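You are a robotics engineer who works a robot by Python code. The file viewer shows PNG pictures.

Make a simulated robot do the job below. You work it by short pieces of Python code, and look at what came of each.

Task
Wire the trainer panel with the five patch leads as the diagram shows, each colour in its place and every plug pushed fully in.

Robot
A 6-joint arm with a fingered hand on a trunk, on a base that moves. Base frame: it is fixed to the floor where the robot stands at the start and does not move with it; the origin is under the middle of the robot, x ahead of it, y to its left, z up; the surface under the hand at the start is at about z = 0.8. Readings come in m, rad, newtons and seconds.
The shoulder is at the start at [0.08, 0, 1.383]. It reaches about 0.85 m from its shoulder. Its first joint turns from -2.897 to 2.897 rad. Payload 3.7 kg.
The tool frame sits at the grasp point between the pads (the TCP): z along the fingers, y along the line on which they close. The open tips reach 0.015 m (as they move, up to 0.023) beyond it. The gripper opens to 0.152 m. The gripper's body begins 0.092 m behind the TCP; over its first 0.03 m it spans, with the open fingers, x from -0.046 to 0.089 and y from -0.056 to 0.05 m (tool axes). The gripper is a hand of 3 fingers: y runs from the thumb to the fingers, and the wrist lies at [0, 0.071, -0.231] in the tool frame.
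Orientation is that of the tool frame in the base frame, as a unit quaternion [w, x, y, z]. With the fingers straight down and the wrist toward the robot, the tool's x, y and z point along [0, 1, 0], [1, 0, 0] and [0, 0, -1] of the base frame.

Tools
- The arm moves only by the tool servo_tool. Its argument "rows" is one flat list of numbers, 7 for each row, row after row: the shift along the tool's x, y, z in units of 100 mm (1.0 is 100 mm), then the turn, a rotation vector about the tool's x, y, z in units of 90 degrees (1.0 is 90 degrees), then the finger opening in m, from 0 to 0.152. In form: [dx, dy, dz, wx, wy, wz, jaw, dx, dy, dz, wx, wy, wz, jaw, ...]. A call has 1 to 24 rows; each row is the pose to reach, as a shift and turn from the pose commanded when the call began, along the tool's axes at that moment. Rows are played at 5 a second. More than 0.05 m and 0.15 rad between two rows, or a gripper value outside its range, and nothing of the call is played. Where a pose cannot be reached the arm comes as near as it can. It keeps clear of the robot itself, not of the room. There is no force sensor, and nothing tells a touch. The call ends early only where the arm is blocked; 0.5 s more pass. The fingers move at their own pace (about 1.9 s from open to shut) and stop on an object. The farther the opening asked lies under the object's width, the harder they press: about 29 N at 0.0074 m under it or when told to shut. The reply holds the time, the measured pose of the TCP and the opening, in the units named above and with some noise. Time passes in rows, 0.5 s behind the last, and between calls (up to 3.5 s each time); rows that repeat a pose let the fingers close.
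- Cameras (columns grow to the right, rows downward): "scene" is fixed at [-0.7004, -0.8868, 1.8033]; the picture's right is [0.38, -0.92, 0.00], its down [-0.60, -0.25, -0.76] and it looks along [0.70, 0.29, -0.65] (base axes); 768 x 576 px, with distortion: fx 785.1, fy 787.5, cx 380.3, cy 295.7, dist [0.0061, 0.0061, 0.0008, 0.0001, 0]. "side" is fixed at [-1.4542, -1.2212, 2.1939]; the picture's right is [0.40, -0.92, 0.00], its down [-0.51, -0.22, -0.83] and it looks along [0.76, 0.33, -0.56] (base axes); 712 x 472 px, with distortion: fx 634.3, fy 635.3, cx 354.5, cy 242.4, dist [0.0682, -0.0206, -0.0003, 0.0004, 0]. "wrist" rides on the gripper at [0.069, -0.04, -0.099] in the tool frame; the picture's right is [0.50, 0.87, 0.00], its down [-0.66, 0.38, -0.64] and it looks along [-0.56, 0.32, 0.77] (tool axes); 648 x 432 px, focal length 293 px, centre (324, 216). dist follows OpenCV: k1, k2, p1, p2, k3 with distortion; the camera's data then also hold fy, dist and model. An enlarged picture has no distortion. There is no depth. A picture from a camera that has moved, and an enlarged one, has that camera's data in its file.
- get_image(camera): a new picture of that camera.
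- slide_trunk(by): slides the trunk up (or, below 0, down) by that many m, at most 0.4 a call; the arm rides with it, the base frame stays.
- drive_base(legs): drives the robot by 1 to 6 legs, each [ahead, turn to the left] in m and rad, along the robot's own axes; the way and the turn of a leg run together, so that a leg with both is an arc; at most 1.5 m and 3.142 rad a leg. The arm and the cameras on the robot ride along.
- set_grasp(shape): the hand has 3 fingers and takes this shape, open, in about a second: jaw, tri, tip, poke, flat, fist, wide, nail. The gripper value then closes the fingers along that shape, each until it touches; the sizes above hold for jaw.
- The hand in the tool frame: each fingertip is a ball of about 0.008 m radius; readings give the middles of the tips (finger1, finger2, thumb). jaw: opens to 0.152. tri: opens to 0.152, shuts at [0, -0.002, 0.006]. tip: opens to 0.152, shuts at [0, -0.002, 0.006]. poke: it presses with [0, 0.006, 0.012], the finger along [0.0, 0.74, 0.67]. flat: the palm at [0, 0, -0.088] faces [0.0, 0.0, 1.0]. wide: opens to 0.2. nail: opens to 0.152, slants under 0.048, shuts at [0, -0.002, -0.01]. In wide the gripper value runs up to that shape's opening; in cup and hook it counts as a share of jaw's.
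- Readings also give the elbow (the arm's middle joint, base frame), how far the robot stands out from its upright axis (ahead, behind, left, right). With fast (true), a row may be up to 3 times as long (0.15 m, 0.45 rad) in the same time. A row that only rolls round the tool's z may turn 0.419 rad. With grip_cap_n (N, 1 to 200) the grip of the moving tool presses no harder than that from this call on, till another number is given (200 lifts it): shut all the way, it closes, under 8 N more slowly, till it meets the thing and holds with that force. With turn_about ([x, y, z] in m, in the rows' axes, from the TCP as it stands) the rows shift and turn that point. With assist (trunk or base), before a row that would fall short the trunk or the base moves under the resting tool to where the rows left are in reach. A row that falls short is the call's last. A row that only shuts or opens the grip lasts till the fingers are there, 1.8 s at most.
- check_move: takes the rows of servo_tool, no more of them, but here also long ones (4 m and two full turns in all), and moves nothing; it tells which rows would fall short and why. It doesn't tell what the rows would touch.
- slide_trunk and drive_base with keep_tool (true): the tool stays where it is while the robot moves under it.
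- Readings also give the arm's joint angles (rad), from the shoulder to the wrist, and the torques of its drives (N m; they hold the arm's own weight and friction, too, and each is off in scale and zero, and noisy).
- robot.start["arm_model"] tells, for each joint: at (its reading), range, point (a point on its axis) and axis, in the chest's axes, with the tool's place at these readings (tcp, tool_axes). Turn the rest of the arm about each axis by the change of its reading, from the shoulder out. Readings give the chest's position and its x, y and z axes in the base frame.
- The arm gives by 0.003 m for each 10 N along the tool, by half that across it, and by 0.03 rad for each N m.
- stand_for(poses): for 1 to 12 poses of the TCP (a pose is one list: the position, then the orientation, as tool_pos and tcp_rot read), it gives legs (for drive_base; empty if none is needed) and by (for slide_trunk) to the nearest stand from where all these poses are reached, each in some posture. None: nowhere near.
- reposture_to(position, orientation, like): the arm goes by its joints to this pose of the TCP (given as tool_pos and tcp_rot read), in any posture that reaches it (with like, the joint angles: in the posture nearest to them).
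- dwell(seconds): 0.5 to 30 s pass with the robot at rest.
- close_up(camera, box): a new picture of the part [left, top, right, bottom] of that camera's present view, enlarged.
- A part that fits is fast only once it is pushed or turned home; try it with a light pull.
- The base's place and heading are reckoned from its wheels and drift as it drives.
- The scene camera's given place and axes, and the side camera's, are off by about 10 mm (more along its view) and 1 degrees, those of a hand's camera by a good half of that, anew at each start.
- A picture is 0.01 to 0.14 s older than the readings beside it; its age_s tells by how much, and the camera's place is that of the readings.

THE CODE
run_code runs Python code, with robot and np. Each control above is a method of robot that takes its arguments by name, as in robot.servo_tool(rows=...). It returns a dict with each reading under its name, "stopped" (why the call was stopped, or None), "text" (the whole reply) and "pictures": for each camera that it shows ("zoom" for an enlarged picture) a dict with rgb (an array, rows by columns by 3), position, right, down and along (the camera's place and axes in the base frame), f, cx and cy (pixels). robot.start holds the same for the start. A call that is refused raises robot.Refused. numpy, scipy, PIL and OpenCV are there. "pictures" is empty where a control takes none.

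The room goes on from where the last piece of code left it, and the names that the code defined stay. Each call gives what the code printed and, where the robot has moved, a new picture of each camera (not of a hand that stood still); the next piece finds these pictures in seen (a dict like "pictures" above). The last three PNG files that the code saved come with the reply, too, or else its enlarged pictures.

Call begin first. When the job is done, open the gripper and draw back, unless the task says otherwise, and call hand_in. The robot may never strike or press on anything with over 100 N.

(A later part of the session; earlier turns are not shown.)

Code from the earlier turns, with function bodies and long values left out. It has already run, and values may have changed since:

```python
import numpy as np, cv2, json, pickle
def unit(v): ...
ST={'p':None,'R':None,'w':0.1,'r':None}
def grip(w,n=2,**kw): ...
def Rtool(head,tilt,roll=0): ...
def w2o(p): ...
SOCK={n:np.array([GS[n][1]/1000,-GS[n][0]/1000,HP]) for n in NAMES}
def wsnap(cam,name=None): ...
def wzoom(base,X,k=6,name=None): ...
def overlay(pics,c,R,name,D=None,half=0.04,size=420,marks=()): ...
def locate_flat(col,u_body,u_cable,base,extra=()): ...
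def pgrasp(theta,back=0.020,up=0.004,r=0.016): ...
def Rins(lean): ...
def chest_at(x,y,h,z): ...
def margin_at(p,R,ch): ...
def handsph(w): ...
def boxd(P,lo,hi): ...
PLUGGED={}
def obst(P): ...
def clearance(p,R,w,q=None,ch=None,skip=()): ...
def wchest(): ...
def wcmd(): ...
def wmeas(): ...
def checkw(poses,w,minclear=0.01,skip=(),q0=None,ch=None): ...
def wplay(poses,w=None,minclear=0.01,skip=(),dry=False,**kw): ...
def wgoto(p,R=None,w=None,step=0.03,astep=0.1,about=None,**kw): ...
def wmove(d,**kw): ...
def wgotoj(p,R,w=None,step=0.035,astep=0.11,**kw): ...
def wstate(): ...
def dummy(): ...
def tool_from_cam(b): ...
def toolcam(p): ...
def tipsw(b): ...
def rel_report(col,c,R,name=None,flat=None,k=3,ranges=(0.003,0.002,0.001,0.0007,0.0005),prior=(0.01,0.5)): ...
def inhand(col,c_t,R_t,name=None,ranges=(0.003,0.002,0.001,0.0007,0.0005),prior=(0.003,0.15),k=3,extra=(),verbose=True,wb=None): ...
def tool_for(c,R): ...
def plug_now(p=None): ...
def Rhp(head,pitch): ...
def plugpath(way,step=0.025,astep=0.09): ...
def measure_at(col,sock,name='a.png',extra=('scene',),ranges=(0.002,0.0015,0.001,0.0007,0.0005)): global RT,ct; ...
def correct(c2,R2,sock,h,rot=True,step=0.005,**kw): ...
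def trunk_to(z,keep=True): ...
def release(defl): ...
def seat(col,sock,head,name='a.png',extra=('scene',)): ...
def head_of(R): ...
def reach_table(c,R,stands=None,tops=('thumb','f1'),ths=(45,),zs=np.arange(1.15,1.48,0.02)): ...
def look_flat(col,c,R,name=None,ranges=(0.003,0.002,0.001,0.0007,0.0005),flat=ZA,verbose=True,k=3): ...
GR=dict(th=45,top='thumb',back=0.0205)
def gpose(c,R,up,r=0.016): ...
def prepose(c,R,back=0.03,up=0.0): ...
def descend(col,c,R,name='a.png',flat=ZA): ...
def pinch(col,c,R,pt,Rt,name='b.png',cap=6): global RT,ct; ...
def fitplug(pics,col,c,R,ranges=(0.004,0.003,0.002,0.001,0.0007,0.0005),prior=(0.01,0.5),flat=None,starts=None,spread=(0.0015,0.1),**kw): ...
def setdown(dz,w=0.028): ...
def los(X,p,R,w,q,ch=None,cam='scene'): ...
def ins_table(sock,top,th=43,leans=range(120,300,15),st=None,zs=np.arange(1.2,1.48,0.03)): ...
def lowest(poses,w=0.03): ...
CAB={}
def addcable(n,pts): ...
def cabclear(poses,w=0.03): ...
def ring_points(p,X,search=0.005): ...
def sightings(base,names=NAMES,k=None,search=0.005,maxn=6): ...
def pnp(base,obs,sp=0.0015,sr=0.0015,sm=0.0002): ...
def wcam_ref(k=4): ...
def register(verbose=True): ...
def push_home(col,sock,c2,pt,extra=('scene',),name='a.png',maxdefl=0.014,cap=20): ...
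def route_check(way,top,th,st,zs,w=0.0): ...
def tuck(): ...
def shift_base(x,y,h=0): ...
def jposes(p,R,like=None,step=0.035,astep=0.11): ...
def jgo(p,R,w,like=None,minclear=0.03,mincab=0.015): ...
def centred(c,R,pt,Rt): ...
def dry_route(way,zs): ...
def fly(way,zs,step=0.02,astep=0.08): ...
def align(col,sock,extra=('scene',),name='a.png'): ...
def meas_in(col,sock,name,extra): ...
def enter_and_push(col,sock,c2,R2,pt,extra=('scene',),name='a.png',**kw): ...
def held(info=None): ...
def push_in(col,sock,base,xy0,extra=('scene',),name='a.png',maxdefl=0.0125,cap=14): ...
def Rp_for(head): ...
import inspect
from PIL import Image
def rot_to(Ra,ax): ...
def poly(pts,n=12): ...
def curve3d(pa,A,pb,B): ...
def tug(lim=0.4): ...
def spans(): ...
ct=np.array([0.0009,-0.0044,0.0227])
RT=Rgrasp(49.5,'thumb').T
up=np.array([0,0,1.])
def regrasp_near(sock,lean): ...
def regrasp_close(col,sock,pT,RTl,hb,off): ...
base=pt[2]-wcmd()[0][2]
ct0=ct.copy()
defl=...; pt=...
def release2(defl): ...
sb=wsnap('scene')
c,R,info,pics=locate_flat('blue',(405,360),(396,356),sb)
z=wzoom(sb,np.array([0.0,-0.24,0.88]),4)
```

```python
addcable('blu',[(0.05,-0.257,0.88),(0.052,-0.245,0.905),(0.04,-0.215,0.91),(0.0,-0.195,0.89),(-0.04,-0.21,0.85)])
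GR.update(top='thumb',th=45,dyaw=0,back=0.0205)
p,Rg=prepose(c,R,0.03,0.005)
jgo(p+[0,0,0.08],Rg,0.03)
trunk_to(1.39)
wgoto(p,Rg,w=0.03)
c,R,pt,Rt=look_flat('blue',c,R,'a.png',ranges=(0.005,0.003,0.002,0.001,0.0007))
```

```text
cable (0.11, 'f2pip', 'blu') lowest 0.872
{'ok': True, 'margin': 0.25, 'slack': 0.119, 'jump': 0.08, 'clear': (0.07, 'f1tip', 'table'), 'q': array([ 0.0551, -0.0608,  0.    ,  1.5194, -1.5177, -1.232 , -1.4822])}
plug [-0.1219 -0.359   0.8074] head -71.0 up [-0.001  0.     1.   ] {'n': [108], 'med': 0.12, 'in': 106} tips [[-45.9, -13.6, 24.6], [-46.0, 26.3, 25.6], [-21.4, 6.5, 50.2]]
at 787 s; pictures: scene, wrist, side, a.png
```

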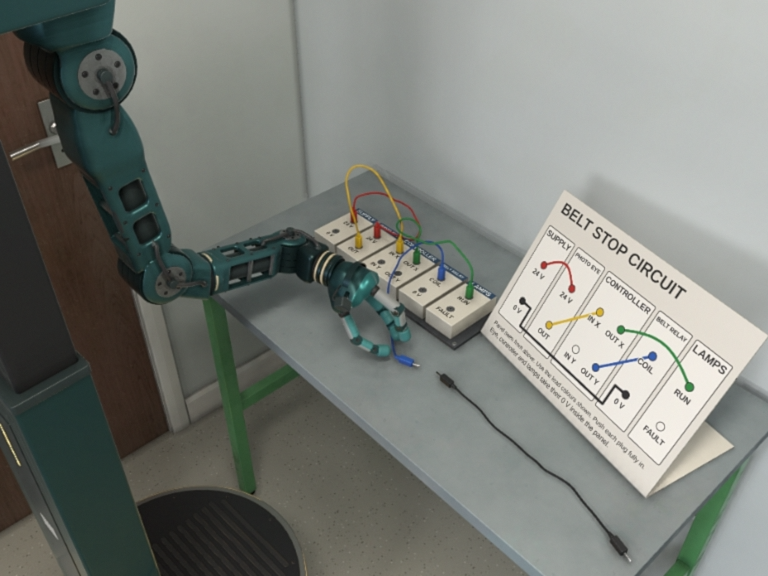

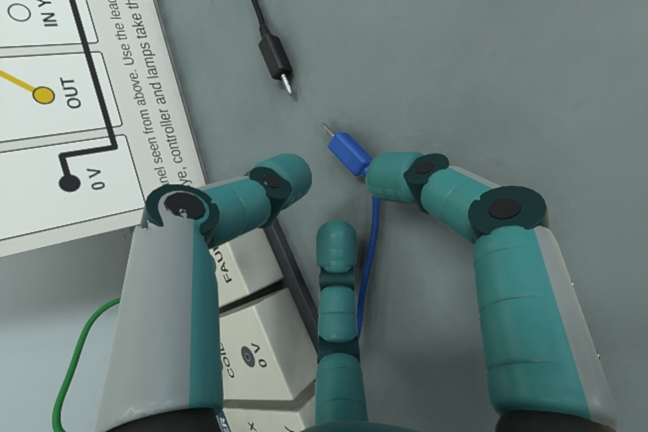

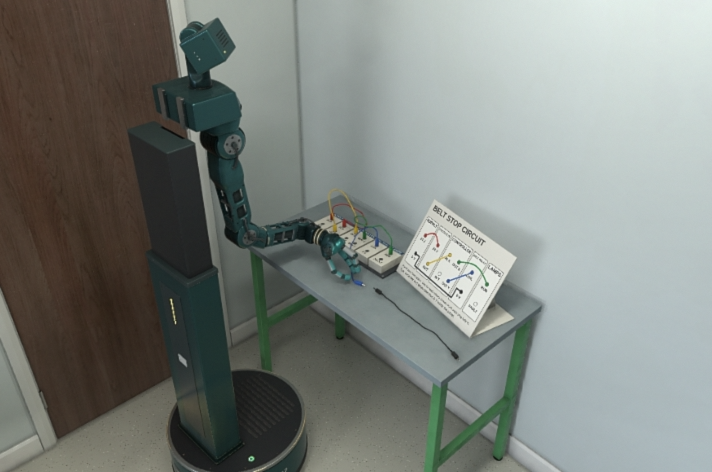

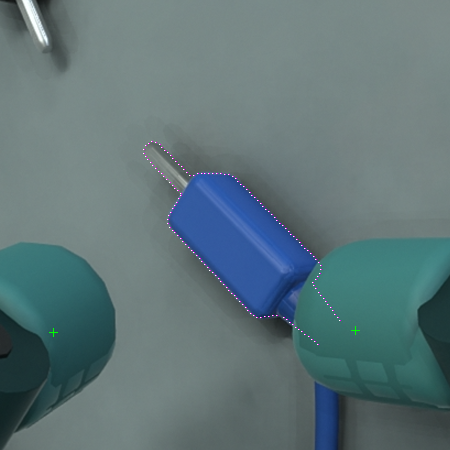

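```python
c,R,pt,Rt=descend('blue',c,R)
print(centred(c,R,pt,Rt))
if centred(c,R,pt,Rt):
    pinch('blue',c,R,pt,Rt,cap=7)
```

```text
plug [-0.1219 -0.359   0.8075] head -71.0 up [-0.001  0.     1.   ] {'n': [104], 'med': 0.11, 'in': 102} tips [[-45.9, -13.6, 24.6], [-45.9, 26.3, 25.6], [-21.4, 6.5, 50.2]]
plug [-0.1214 -0.3584  0.8083] head -71.0 up [-0.  0.  1.] {'n': [122], 'med': 0.31, 'in': 107} tips [[-23.8, -18.3, 12.7], [-23.5, 17.5, 13.7], [-1.3, -1.0, 34.8]]
plug [-0.1217 -0.3588  0.8073] head -71.0 up [-0.001 -0.001  1.   ] {'n': [122], 'med': 0.33, 'in': 105} tips [[-22.7, -17.7, 3.3], [-22.4, 18.1, 4.3], [-0.2, -0.3, 25.5]]
True
plug [-0.1222 -0.3591  0.8076] head -70.2 up [-0.001 -0.001  1.   ] {'n': [85], 'med': 0.31, 'in': 71} tips [[-21.7, -13.8, 1.5], [-20.6, 16.3, 2.9], [-2.0, 0.8, 22.0]]
in hand c [ 1.3 -4.5 21.4] ax [ 0.0041 -0.6367  0.7711] tilt from z 39.5 tip [  1.4 -13.6  32.5] {'n': [54], 'med': 0.13, 'in': 51} w 0.0082
  tips in plug frame mm [[-19.7, -10.2, 1.5], [-19.9, 12.5, 1.0], [-12.5, 1.6, 10.6]]
at 794 s; pictures: scene, wrist, side, a.png, b.png
```

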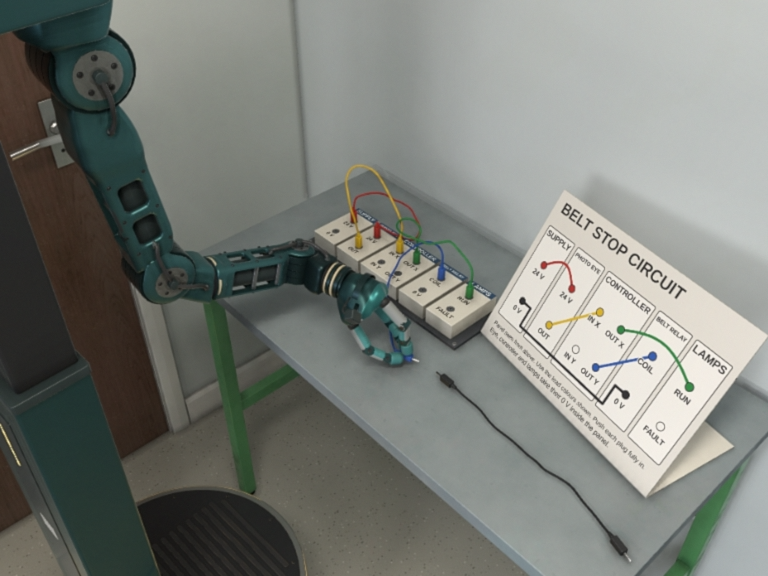

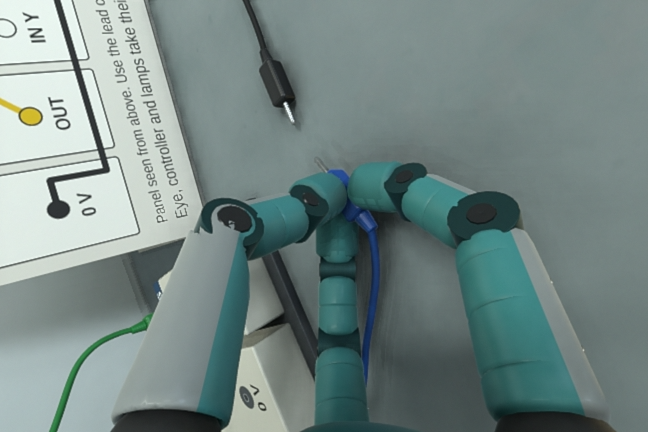

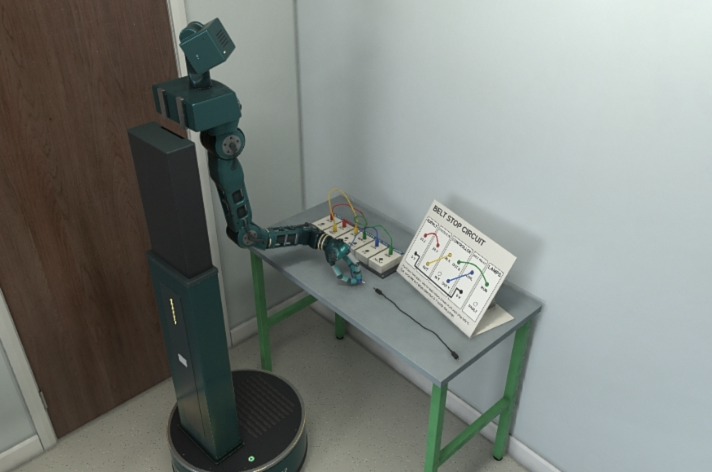

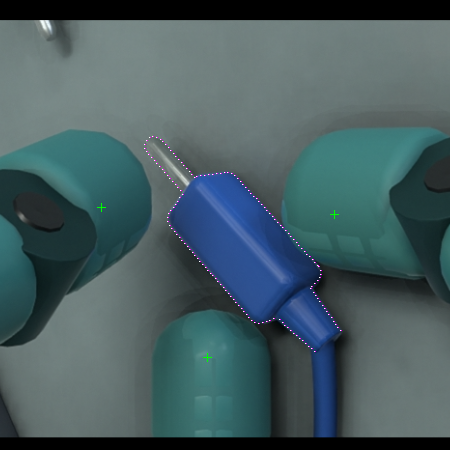

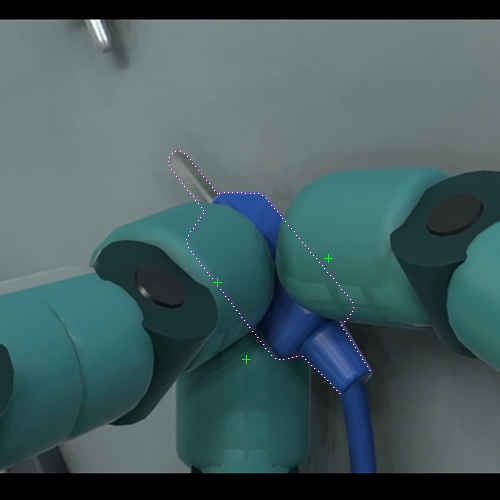

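```python
wmove([0,0,0.02],skip=('table',),minclear=-0.003)
ct,RT=inhand('blue',ct,RT,None,prior=(0.001,0.1))
CAB.pop('blu',None)
LEAN=-175; S=SOCK['outy']
way=[(np.array([-0.125,-0.33,0.87]),Rhp(-85,12)),(np.array([-0.10,-0.29,0.89]),Rhp(-115,45)),(np.array([-0.07,-0.25,0.885]),Rhp(-145,75)),(np.array([-0.04,-0.215,0.88]),Rhp(-170,88)),(S+[-0.003,-0.003,0.025],Rhp(LEAN,90))]
zs=[1.42,1.46,1.47,1.47,1.47]
if dry_route(way,zs): fly(way[:4],zs[:4])
```

```text
in hand c [ 1.4 -4.5 21.8] ax [ 0.0135 -0.6393  0.7688] tilt from z 39.8 tip [  1.6 -13.6  32.8] {'n': [55], 'med': 0.09, 'in': 53} w 0.008
  tips in plug frame mm [[-19.8, -10.3, 1.8], [-20.3, 12.4, 1.3], [-12.8, 1.6, 10.9]]
[-0.12 -0.33  0.87] 1.42 m 0.55 sl 0.079 j 0.08 (0.0471, 'f2mid', 'table') [ 0.   0.1  0.   1.3 -1.4 -1.5 -1.5] (0.109, 'f2prox', 'grn')
[-0.1  -0.29  0.89] 1.46 m 0.25 sl 0.057 j 0.07 (0.0654, 'f2mid', 'panel') [ 0.2  0.4  0.   1.2 -0.8 -1.8 -1.5] (0.077, 'f2pip', 'grn')
[-0.07 -0.25  0.88] 1.47 m 0.21 sl 0.064 j 0.06 (0.0839, 'f2mid', 'panel') [ 0.4  0.3  0.   1.3 -0.2 -1.8 -1.1] (0.076, 'f2pip', 'grn')
[-0.04 -0.22  0.88] 1.47 m 0.22 sl 0.087 j 0.08 (0.0718, 'thmid', 'panel') [ 0.4  0.2  0.   1.5 -0.  -1.7 -0.5] (0.058, 'f2tip', 'grn')
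[-0.   -0.19  0.87] 1.47 m 0.33 sl 0.085 j 0.06 (0.0385, 'thmid', 'panel') [ 0.3  0.2  0.   1.3 -0.  -1.6 -0.3] (0.025, 'f2dip', 'grn')
at 806 s; pictures: scene, wrist, side, 2600_zoom.png
```

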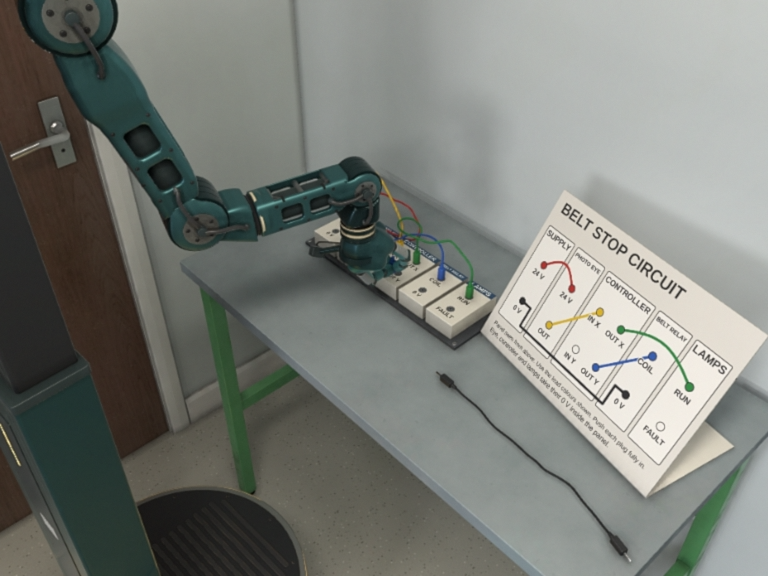

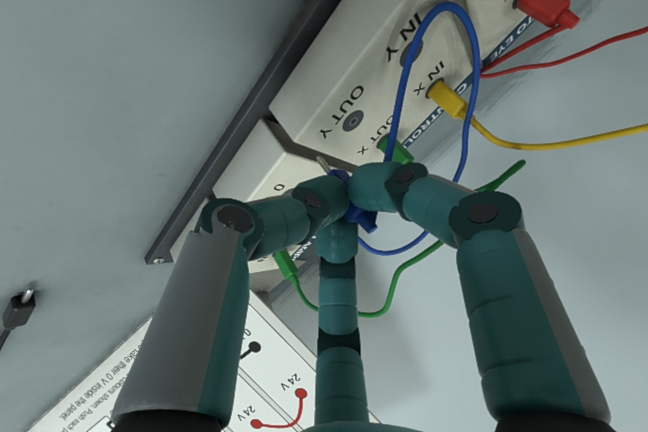

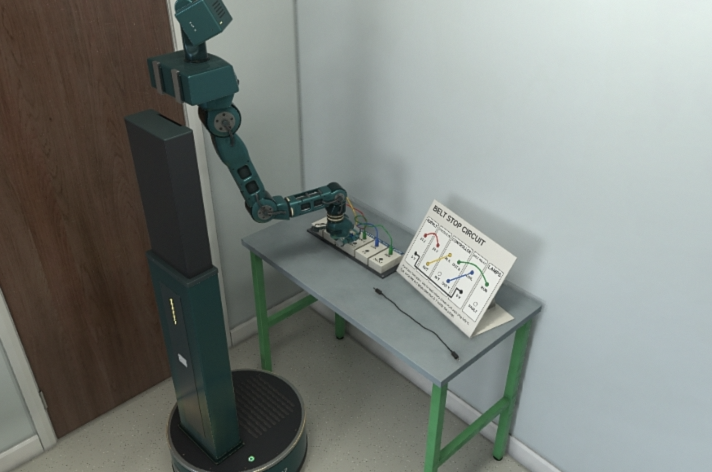

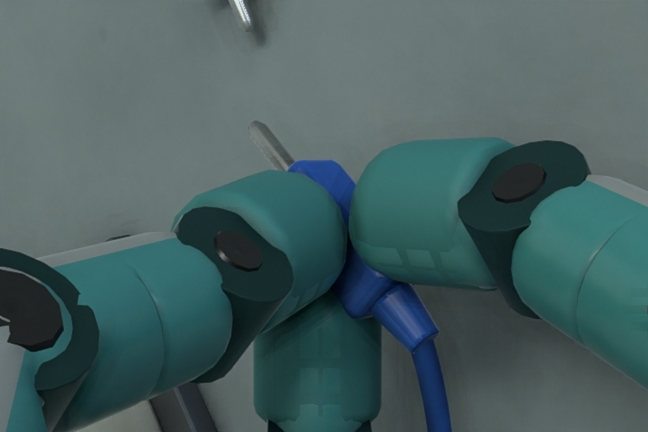

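```python
fly(way[4:],zs[4:],step=0.008)
c2,R2,pt,Rt=measure_at('blue','outy','a.png',('scene',))
z=wzoom(wsnap('scene'),np.array([0.0,-0.19,0.88]),5); Image.fromarray(z['rgb']).save('b.png')
```

```text
pnp 4 tip-sock [3.22 2.49 9.6 ] face-sock [ 3.01  2.17 23.89] ax [ 0.0152  0.0222 -0.9996] {'n': [61, 27], 'med': 0.33, 'in': 73} ct [ 1.6 -3.5 22.2] tilt 38.8 tool-cmd [ 5.   4.9 -1.4]
   tq [-0.45, 9.28, 0.12, 3.62, 0.14, 0.14, -0.09] w 0.0094
at 808 s; pictures: scene, wrist, side, a.png, b.png
```

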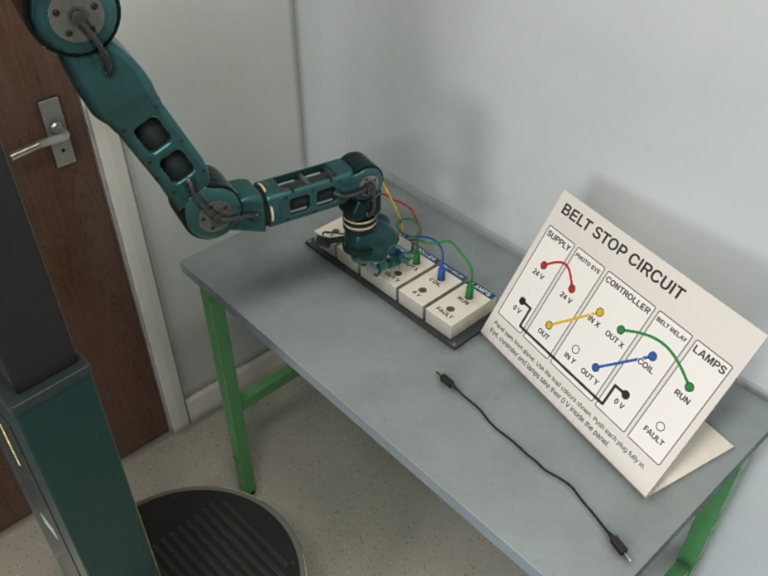

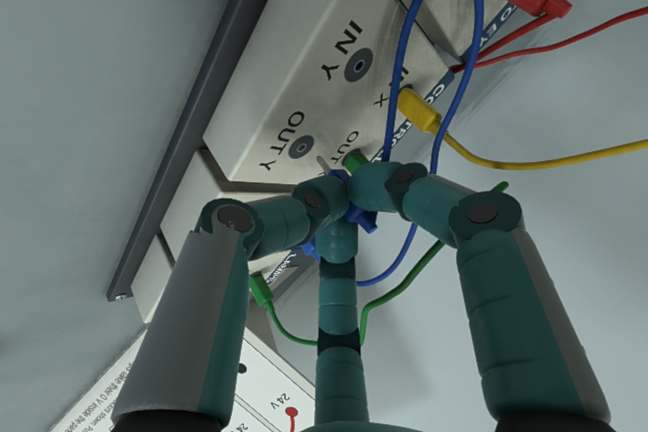

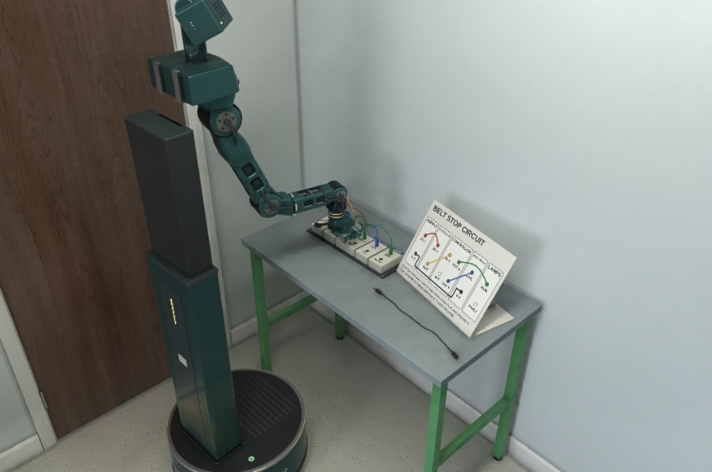

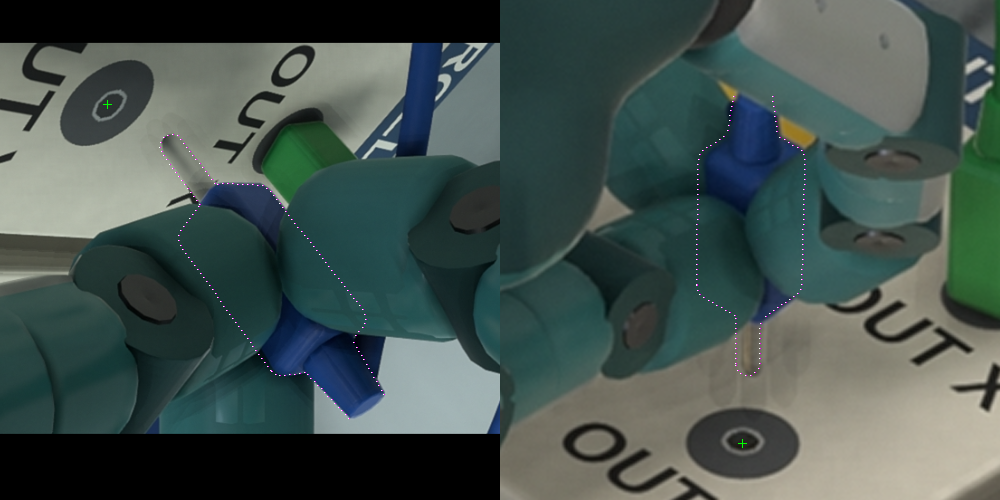

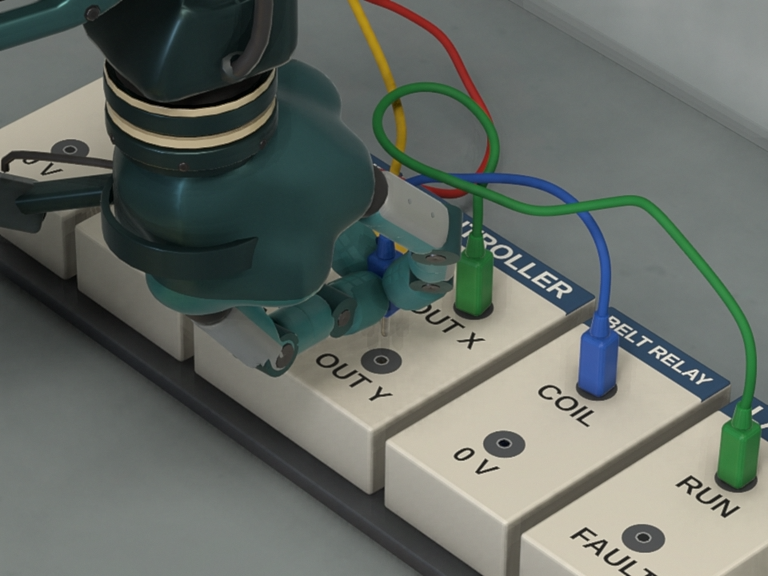

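```python
c2,R2,pt,Rt=align('blue','outy')
```

```text
pnp 4 tip-sock [3.45 2.4  9.52] face-sock [ 3.15  2.11 23.82] ax [ 0.0213  0.0198 -0.9996] {'n': [61, 28], 'med': 0.39, 'in': 72} ct [ 1.5 -3.5 22.3] tilt 38.4 tool-cmd [ 5.   4.9 -1.4]
   tq [-0.45, 9.28, 0.12, 3.62, 0.14, 0.14, -0.09] w 0.0094
pnp 4 tip-sock [ 0.58 -0.22  2.61] face-sock [ 0.4  -0.16 16.91] ax [ 0.0128 -0.0039 -0.9999] {'n': [55, 37], 'med': 0.35, 'in': 66} ct [ 1.4 -3.2 22.6] tilt 37.7 tool-cmd [ 5.1  4.8 -1.7]
   tq [-0.07, 9.02, 0.34, 3.73, 0.04, 0.17, 0.04] w 0.0094
at 809 s; pictures: scene, wrist, side, a.png
```

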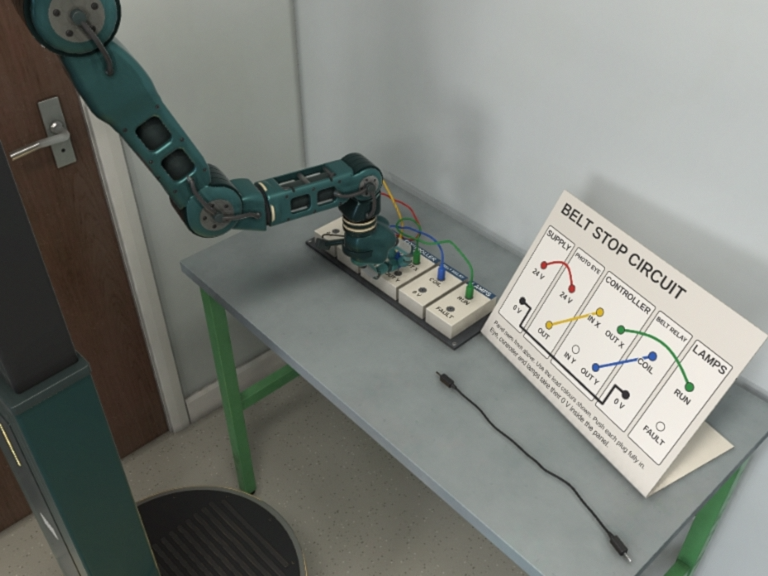

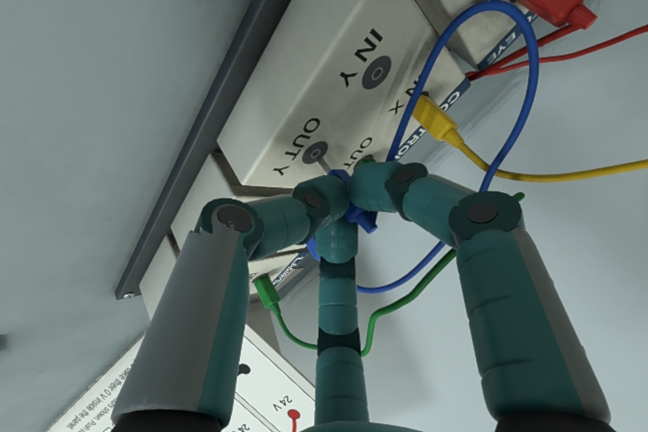

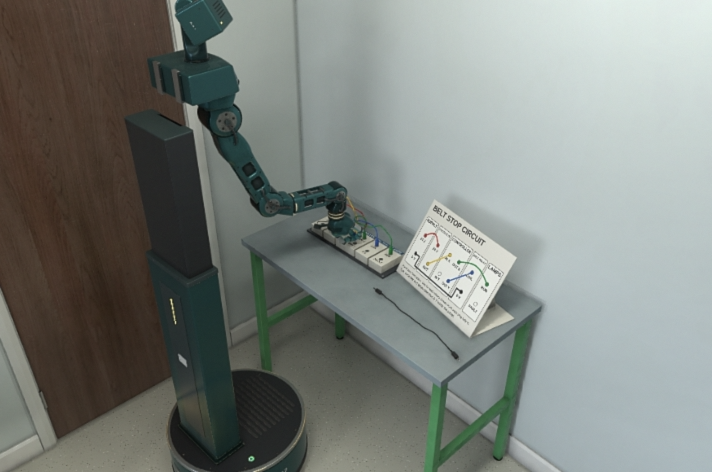

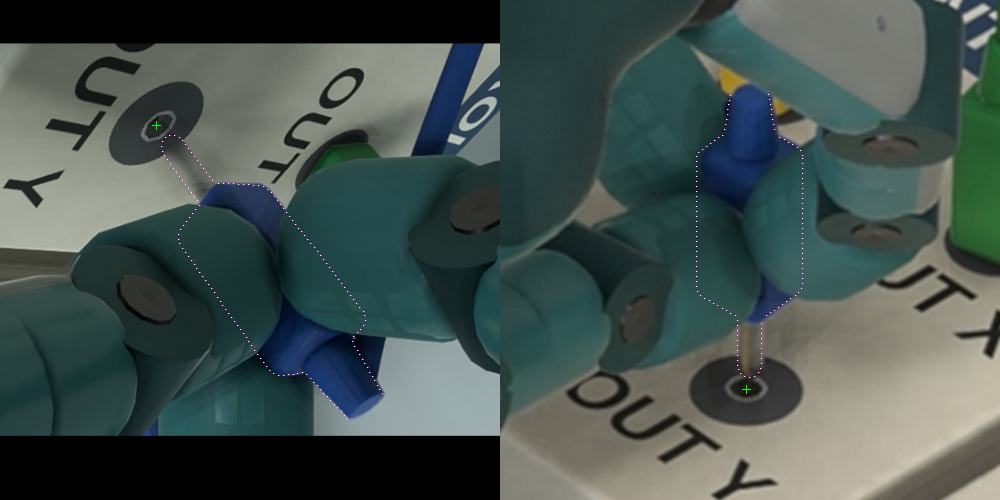

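```python
ok,c2,R2,pt,defl=enter_and_push('blue','outy',c2,R2,pt,cap=17)
print(ok,defl)
```

```text
pnp 3 tip-sock [ 0.27 -0.   -1.93] face-sock [ 0.16 -0.03 12.37] ax [ 0.0075  0.0021 -1.    ] {'n': [47, 21], 'med': 0.25, 'in': 58} ct [ 1.5 -3.2 22.6] tilt 38.0 tool-cmd [ 5.3  4.7 -1.2]
   tq [-0.62, 9.42, 0.07, 3.25, 0.02, 0.14, 0.03] w 0.0094
pnp 3 tip-sock [ 0.01  0.02 -3.47] face-sock [-0.03  0.03 10.83] ax [ 0.0027 -0.0011 -1.    ] {'n': [44, 17], 'med': 0.25, 'in': 54} ct [ 1.5 -3.2 22.2] tilt 38.3 tool-cmd [ 5.3  4.8 -0. ]
   tq [-0.04, 8.1, 0.01, 2.99, 0.0, -0.01, 0.01] w 0.0095
pnp 4 tip-sock [ 0.08 -0.04 -6.44] face-sock [-0.26  0.12  7.85] ax [ 0.0234 -0.0112 -0.9997] {'n': [34, 14], 'med': 0.25, 'in': 41} ct [ 1.  -2.7 22.5] tilt 37.2 tool-cmd [ 4.4  5.3 -0.1]
   tq [-0.48, 9.09, 0.47, 2.35, 0.05, 0.0, 0.01] w 0.0095
pnp 4 tip-sock [-0.03 -0.03 -7.58] face-sock [0.06 0.04 6.72] ax [-0.0063 -0.0046 -1.    ] {'n': [32, 10], 'med': 0.14, 'in': 41} ct [ 1.4 -3.2 21.8] tilt 39.0 tool-cmd [5.1 5.3 1.5]
   tq [-0.07, 7.69, 0.55, 2.0, 0.03, -0.13, -0.02] w 0.0096
pnp 4 tip-sock [ 0.08  0.05 -8.38] face-sock [-0.15 -0.11  5.91] ax [ 0.0158  0.0111 -0.9998] {'n': [32, 8], 'med': 0.2, 'in': 37} ct [ 1.6 -2.1 21.6] tilt 37.8 tool-cmd [4.3 5.  2.8]
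   tq [0.04, 7.23, 0.05, 1.47, -0.07, -0.18, 0.02] w 0.0092
pnp 4 tip-sock [ 0.06  0.09 -9.2 ] face-sock [-0.1  -0.15  5.09] ax [ 0.0108  0.0174 -0.9998] {'n': [33, 5], 'med': 0.22, 'in': 34} ct [ 2.  -1.2 20.6] tilt 38.0 tool-cmd [4.  4.3 3.7]
   tq [0.16, 7.63, 0.29, 0.85, -0.15, -0.05, -0.02] w 0.0095
pnp 4 tip-sock [ -0.04  -0.08 -13.05] face-sock [0.01 0.03 1.25] ax [-0.0035 -0.0076 -1.    ] {'n': [32, 0], 'med': 0.14, 'in': 28} ct [ 1.6 -0.8 20.1] tilt 38.9 tool-cmd [3.6 4.5 2.2]
   tq [-0.49, 7.8, 0.46, 1.82, 0.2, 0.1, -0.09] w 0.0094
pnp 5 tip-sock [  0.04   0.05 -13.73] face-sock [-0.02 -0.01  0.56] ax [ 0.0046  0.0043 -1.    ] {'n': [31, 2], 'med': 0.2, 'in': 28} ct [ 1.7 -0.4 20.1] tilt 38.4 tool-cmd [3.  4.1 4.3]
   tq [-1.43, 7.56, 0.11, 0.93, -0.03, 0.35, 0.03] w 0.0093
pnp 5 tip-sock [  0.02   0.   -13.83] face-sock [-0.02  0.01  0.47] ax [ 0.0027 -0.0002 -1.    ] {'n': [31, 1], 'med': 0.2, 'in': 27} ct [ 1.6 -0.  19.8] tilt 38.6 tool-cmd [2.3 4.  5.7]
   tq [-0.19, 7.68, 0.29, 0.89, 0.0, 0.4, 0.05] w 0.01
pnp 5 tip-sock [ -0.04   0.01 -13.93] face-sock [ 0.01 -0.    0.37] ax [-0.0033  0.0011 -1.    ] {'n': [30, 2], 'med': 0.15, 'in': 28} ct [ 1.5  1.  19.2] tilt 39.0 tool-cmd [1.3 3.8 6.4]
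   tq [-0.86, 7.3, 0.33, 0.28, 0.19, 0.33, 0.02] w 0.0097
home 0.008144180339621054
True 0.008144180339621054
at 820 s; pictures: scene, wrist, side, a.png
```

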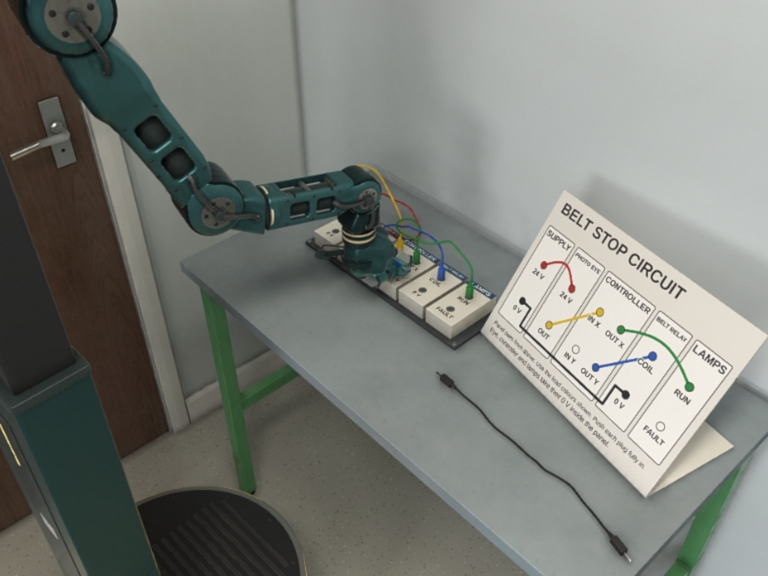

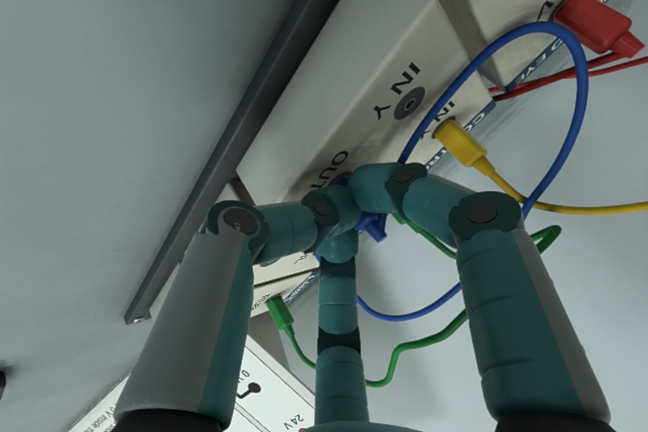

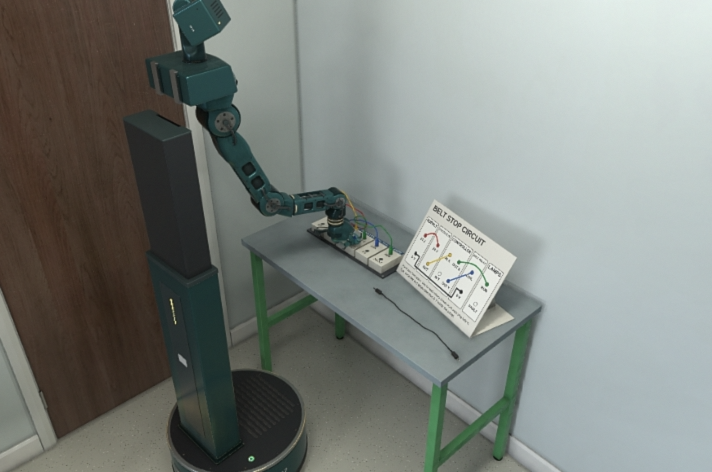

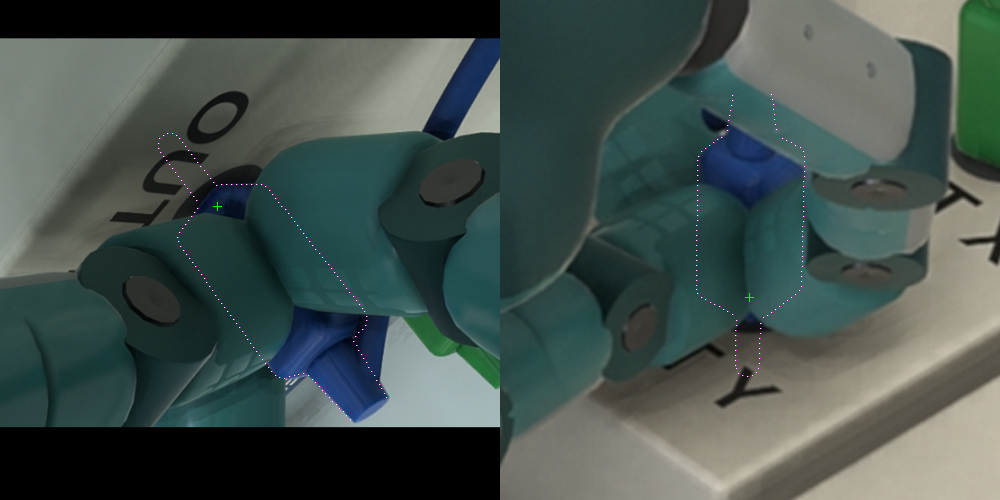

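```python
release2(defl); PLUGGED['outy']='blue'; seat('blue','outy',LEAN,'b.png')
```

```text
seat outy [-0.21  0.14  0.61] [-0.0133 -0.0023 -0.9999] {'n': [87, 75], 'med': 0.22, 'in': 139} pnp 6
at 823 s; pictures: scene, wrist, side, b.png
```

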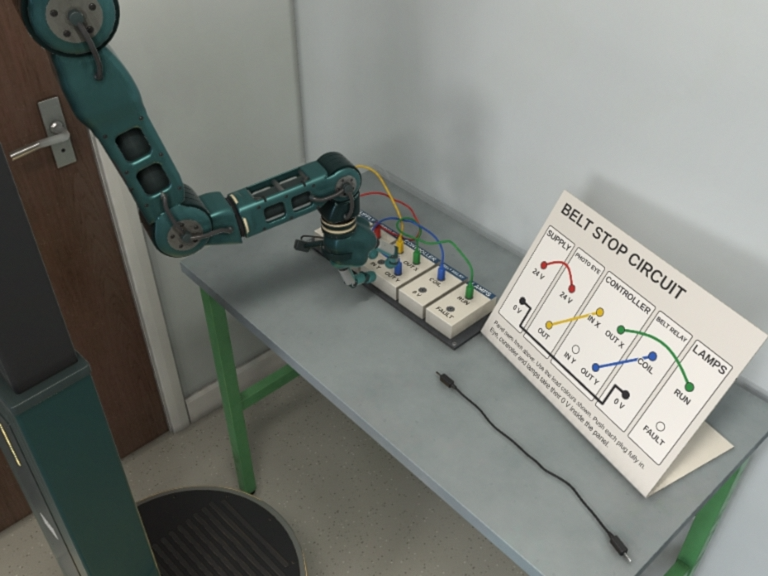

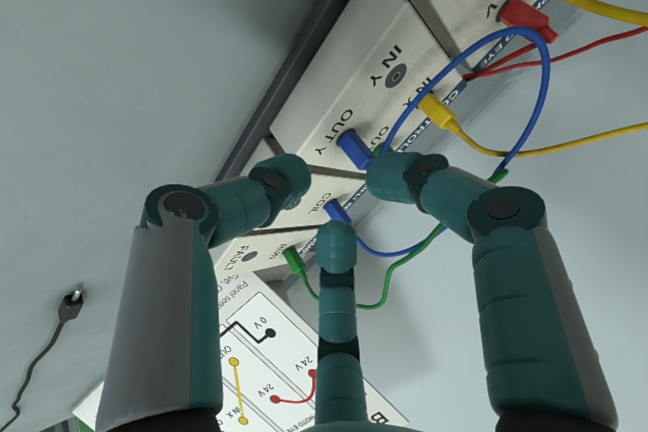

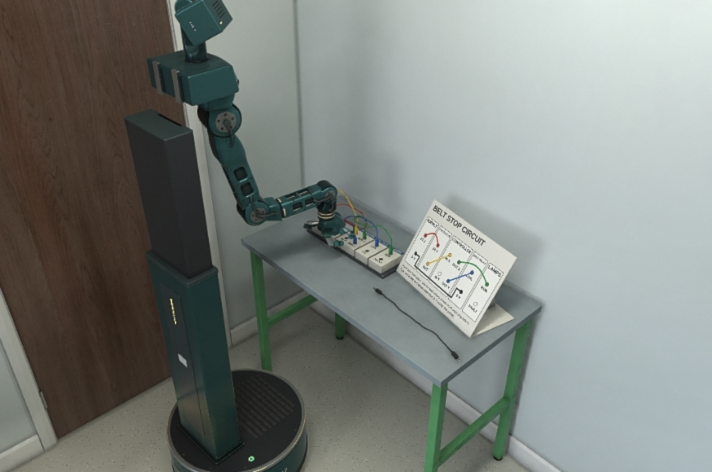

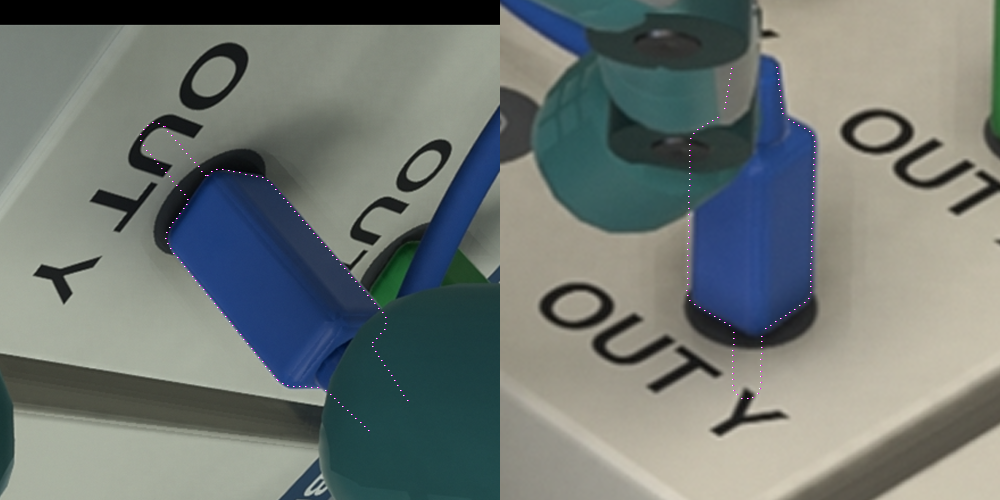

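```python
wmove([-0.05,-0.02,0.035]); wgoto([-0.15,-0.30,0.99],Rtool(-15,55))
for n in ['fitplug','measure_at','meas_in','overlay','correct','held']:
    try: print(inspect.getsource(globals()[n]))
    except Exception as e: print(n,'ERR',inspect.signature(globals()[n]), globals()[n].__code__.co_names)
sb=wsnap('scene')
c,R,info,pics=locate_flat('black',(619,546),(606,526),sb); print(c,head_of(R),info)
c1,R1,info,pics1=locate_flat('black',(446,381),(458,390),sb); print(c1,head_of(R1),info)
overlay(pics,c,R,'a.png'); overlay(pics1,c1,R1,'b.png')
reach_table(c,R)
print('r0'); ins_table('r0','thumb',leans=(165,180,195)); print('sup0'); ins_table('sup0','thumb',leans=(150,165,180,195,210))
```

```text
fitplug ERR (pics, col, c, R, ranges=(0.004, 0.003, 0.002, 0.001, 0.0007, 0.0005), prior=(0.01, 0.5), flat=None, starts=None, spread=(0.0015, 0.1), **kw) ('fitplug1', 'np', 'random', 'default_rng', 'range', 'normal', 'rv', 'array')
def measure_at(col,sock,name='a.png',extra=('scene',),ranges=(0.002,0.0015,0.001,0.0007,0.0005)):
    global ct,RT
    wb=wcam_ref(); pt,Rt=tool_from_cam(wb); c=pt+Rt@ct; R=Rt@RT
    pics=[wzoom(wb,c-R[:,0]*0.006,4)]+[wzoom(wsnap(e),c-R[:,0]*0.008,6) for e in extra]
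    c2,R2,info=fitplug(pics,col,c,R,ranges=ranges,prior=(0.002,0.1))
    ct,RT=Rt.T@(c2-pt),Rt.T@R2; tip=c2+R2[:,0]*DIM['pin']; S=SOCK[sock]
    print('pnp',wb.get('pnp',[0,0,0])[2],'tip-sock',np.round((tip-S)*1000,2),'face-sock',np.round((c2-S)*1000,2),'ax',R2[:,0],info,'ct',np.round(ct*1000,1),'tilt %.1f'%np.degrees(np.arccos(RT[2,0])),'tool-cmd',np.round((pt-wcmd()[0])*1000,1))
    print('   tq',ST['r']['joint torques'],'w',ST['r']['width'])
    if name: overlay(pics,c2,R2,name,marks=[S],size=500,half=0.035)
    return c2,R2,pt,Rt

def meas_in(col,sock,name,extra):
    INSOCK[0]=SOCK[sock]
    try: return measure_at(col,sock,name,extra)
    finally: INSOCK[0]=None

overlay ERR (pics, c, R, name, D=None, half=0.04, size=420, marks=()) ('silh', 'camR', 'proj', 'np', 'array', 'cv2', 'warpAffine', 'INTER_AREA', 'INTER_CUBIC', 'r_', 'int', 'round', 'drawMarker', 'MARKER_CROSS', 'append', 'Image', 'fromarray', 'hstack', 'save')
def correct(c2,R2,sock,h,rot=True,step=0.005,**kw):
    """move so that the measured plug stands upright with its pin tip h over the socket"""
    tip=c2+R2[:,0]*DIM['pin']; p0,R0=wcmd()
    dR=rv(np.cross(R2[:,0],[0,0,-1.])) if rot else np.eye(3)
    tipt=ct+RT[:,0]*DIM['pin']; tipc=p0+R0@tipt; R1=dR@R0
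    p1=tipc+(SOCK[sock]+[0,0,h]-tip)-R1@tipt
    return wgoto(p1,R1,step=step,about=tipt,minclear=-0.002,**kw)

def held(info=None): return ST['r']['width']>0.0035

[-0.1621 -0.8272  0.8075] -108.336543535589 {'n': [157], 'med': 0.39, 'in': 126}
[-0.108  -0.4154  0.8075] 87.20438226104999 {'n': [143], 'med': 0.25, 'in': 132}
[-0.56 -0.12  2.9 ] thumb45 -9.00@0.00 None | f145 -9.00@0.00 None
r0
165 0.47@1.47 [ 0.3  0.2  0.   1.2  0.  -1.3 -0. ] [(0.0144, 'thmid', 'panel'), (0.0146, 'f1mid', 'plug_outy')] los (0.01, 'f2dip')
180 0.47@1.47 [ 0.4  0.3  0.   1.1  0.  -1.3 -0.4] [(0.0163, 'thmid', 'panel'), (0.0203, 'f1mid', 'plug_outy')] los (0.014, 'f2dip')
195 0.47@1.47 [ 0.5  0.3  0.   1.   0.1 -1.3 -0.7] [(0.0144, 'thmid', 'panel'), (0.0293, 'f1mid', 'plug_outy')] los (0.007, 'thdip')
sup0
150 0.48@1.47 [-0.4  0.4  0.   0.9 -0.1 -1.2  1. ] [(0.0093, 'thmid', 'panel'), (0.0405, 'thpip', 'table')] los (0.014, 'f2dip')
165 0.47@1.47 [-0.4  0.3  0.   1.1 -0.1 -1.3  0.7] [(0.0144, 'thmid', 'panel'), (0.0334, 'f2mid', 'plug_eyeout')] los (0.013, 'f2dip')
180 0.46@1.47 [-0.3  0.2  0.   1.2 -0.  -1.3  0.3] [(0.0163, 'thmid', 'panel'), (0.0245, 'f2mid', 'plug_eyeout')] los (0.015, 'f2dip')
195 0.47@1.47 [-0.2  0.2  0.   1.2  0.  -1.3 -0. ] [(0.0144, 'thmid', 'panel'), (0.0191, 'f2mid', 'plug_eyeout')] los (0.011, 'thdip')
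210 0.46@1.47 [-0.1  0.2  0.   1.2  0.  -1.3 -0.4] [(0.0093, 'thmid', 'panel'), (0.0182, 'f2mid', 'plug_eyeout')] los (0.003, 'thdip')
at 826 s; pictures: scene, wrist, side, a.png, b.png
```

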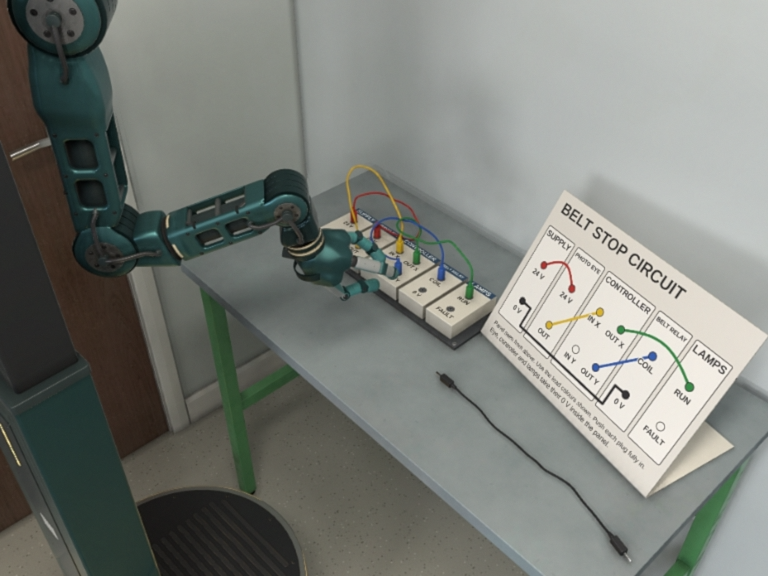

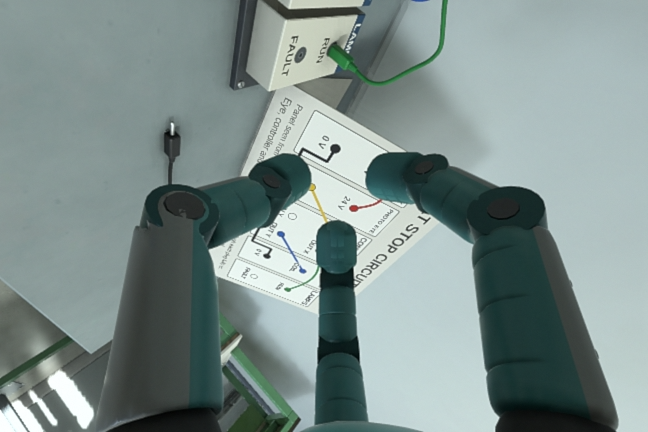

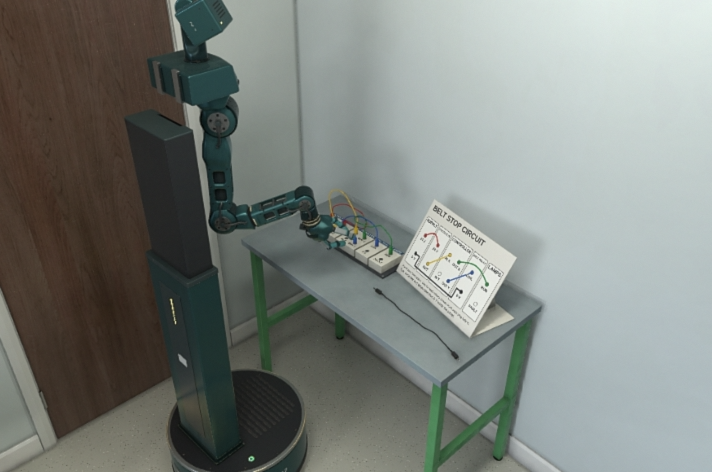

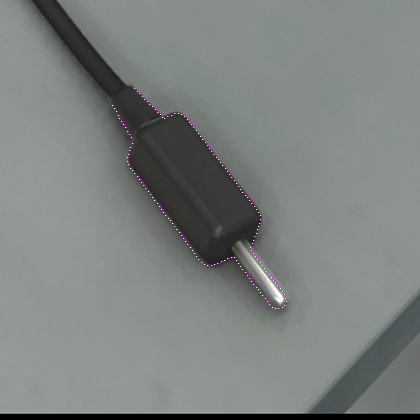

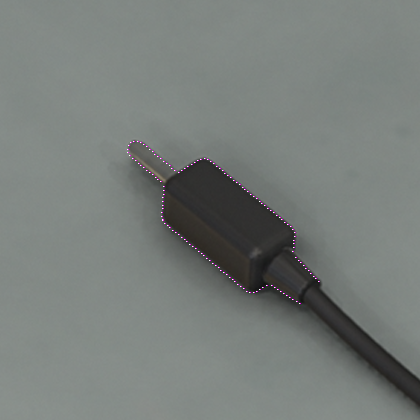

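```python
for st in [(-0.556,-0.122,-40),(-0.556,-0.122,-65),(-0.556,-0.2,0),(-0.556,-0.25,0),(-0.556,-0.3,0)]:
    reach_table(c,R,stands=[st],tops=('thumb',),ths=(45,),zs=np.arange(1.05,1.48,0.02))
    if st[2]==0:
        ins_table('sup0','thumb',leans=(180,195),st=st); ins_table('r0','thumb',leans=(185,),st=st)
        reach_table(np.array([-0.125,-0.36,0.8075]),Rhp(-75,0),stands=[st],tops=('thumb',),ths=(45,))
print(ST['r']['trunk travel left (down, up)'],ST['r']['stands out'],wchest()[0])
```

```text
[ -0.56  -0.12 -40.  ] thumb45 0.03@1.05 (0.0115, 'f2mid', 'table')
[ -0.56  -0.12 -65.  ] thumb45 -9.00@0.00 None
[-0.56 -0.2   0.  ] thumb45 0.50@1.05 (0.0115, 'f2mid', 'table')
180 0.50@1.47 [-0.5  0.4  0.   1.  -0.1 -1.2  0.5] [(0.0163, 'thmid', 'panel'), (0.0245, 'f2mid', 'plug_eyeout')] los (0.015, 'f2dip')
195 0.50@1.47 [-0.4  0.3  0.   1.  -0.  -1.2  0.2] [(0.0144, 'thmid', 'panel'), (0.0191, 'f2mid', 'plug_eyeout')] los (0.011, 'thdip')
185 0.45@1.47 [ 0.2  0.2  0.   1.2  0.  -1.3 -0.3] [(0.0161, 'thmid', 'panel'), (0.0231, 'f1mid', 'plug_outy')] los (0.012, 'thdip')
[-0.56 -0.2   0.  ] thumb45 0.42@1.41 (0.0115, 'f2mid', 'table')
[-0.56 -0.25  0.  ] thumb45 0.74@1.11 (0.0115, 'f2mid', 'table')
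180 0.43@1.44 [-0.6  0.4  0.   1.  -0.1 -1.3  0.6] [(0.0163, 'thmid', 'panel'), (0.0245, 'f2mid', 'plug_eyeout')] los (0.015, 'f2dip')
195 0.47@1.47 [-0.6  0.4  0.   0.9 -0.  -1.2  0.3] [(0.0144, 'thmid', 'panel'), (0.0191, 'f2mid', 'plug_eyeout')] los (0.011, 'thdip')
185 0.45@1.47 [ 0.1  0.2  0.   1.3  0.  -1.3 -0.1] [(0.0161, 'thmid', 'panel'), (0.0231, 'f1mid', 'plug_outy')] los (0.012, 'thdip')
[-0.56 -0.25  0.  ] thumb45 0.29@1.43 (0.0115, 'f2mid', 'table')
[-0.56 -0.3   0.  ] thumb45 0.70@1.19 (0.0115, 'f2mid', 'table')
180 0.38@1.41 [-0.7  0.5  0.   0.9 -0.1 -1.4  0.7] [(0.0163, 'thmid', 'panel'), (0.0245, 'f2mid', 'plug_eyeout')] los (0.015, 'f2dip')
195 0.46@1.44 [-0.7  0.5  0.   0.9 -0.  -1.2  0.4] [(0.0144, 'thmid', 'panel'), (0.0191, 'f2mid', 'plug_eyeout')] los (0.011, 'thdip')
185 0.45@1.47 [-0.1  0.2  0.   1.2 -0.  -1.3  0. ] [(0.0161, 'thmid', 'panel'), (0.0231, 'f1mid', 'plug_outy')] los (0.012, 'thdip')
[-0.56 -0.3   0.  ] thumb45 0.16@1.41 (0.0115, 'f2mid', 'table')
[-0.83, 0.01] [0.432, 0.268, 0.304, 0.304] [-0.5553 -0.1222  1.4669]
at 826 s; pictures: none, as the robot has not moved
```

```python
addcable('blu',[(0.05,-0.257,0.88),(0.052,-0.24,0.91),(0.045,-0.19,0.925),(0.03,-0.13,0.92),(0.015,-0.10,0.895),(0.01,-0.12,0.87),(0.005,-0.16,0.87),(0.0,-0.189,0.88)])
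tuck(); shift_base(-0.556,-0.28)
```

```text
None resync
{'ok': True, 'margin': 0.16, 'slack': 0.152, 'jump': 0.06, 'clear': (0.1439, 'thdip', 'table'), 'q': array([ 1.3504,  0.3002,  0.    ,  1.6996,  0.0001, -1.8498, -0.0004])} (0.176, 'f1tip', 'grn')
None [-0.5593 -0.2829  1.4633] 0.9788946603235134
at 838 s; pictures: scene, wrist, side
```

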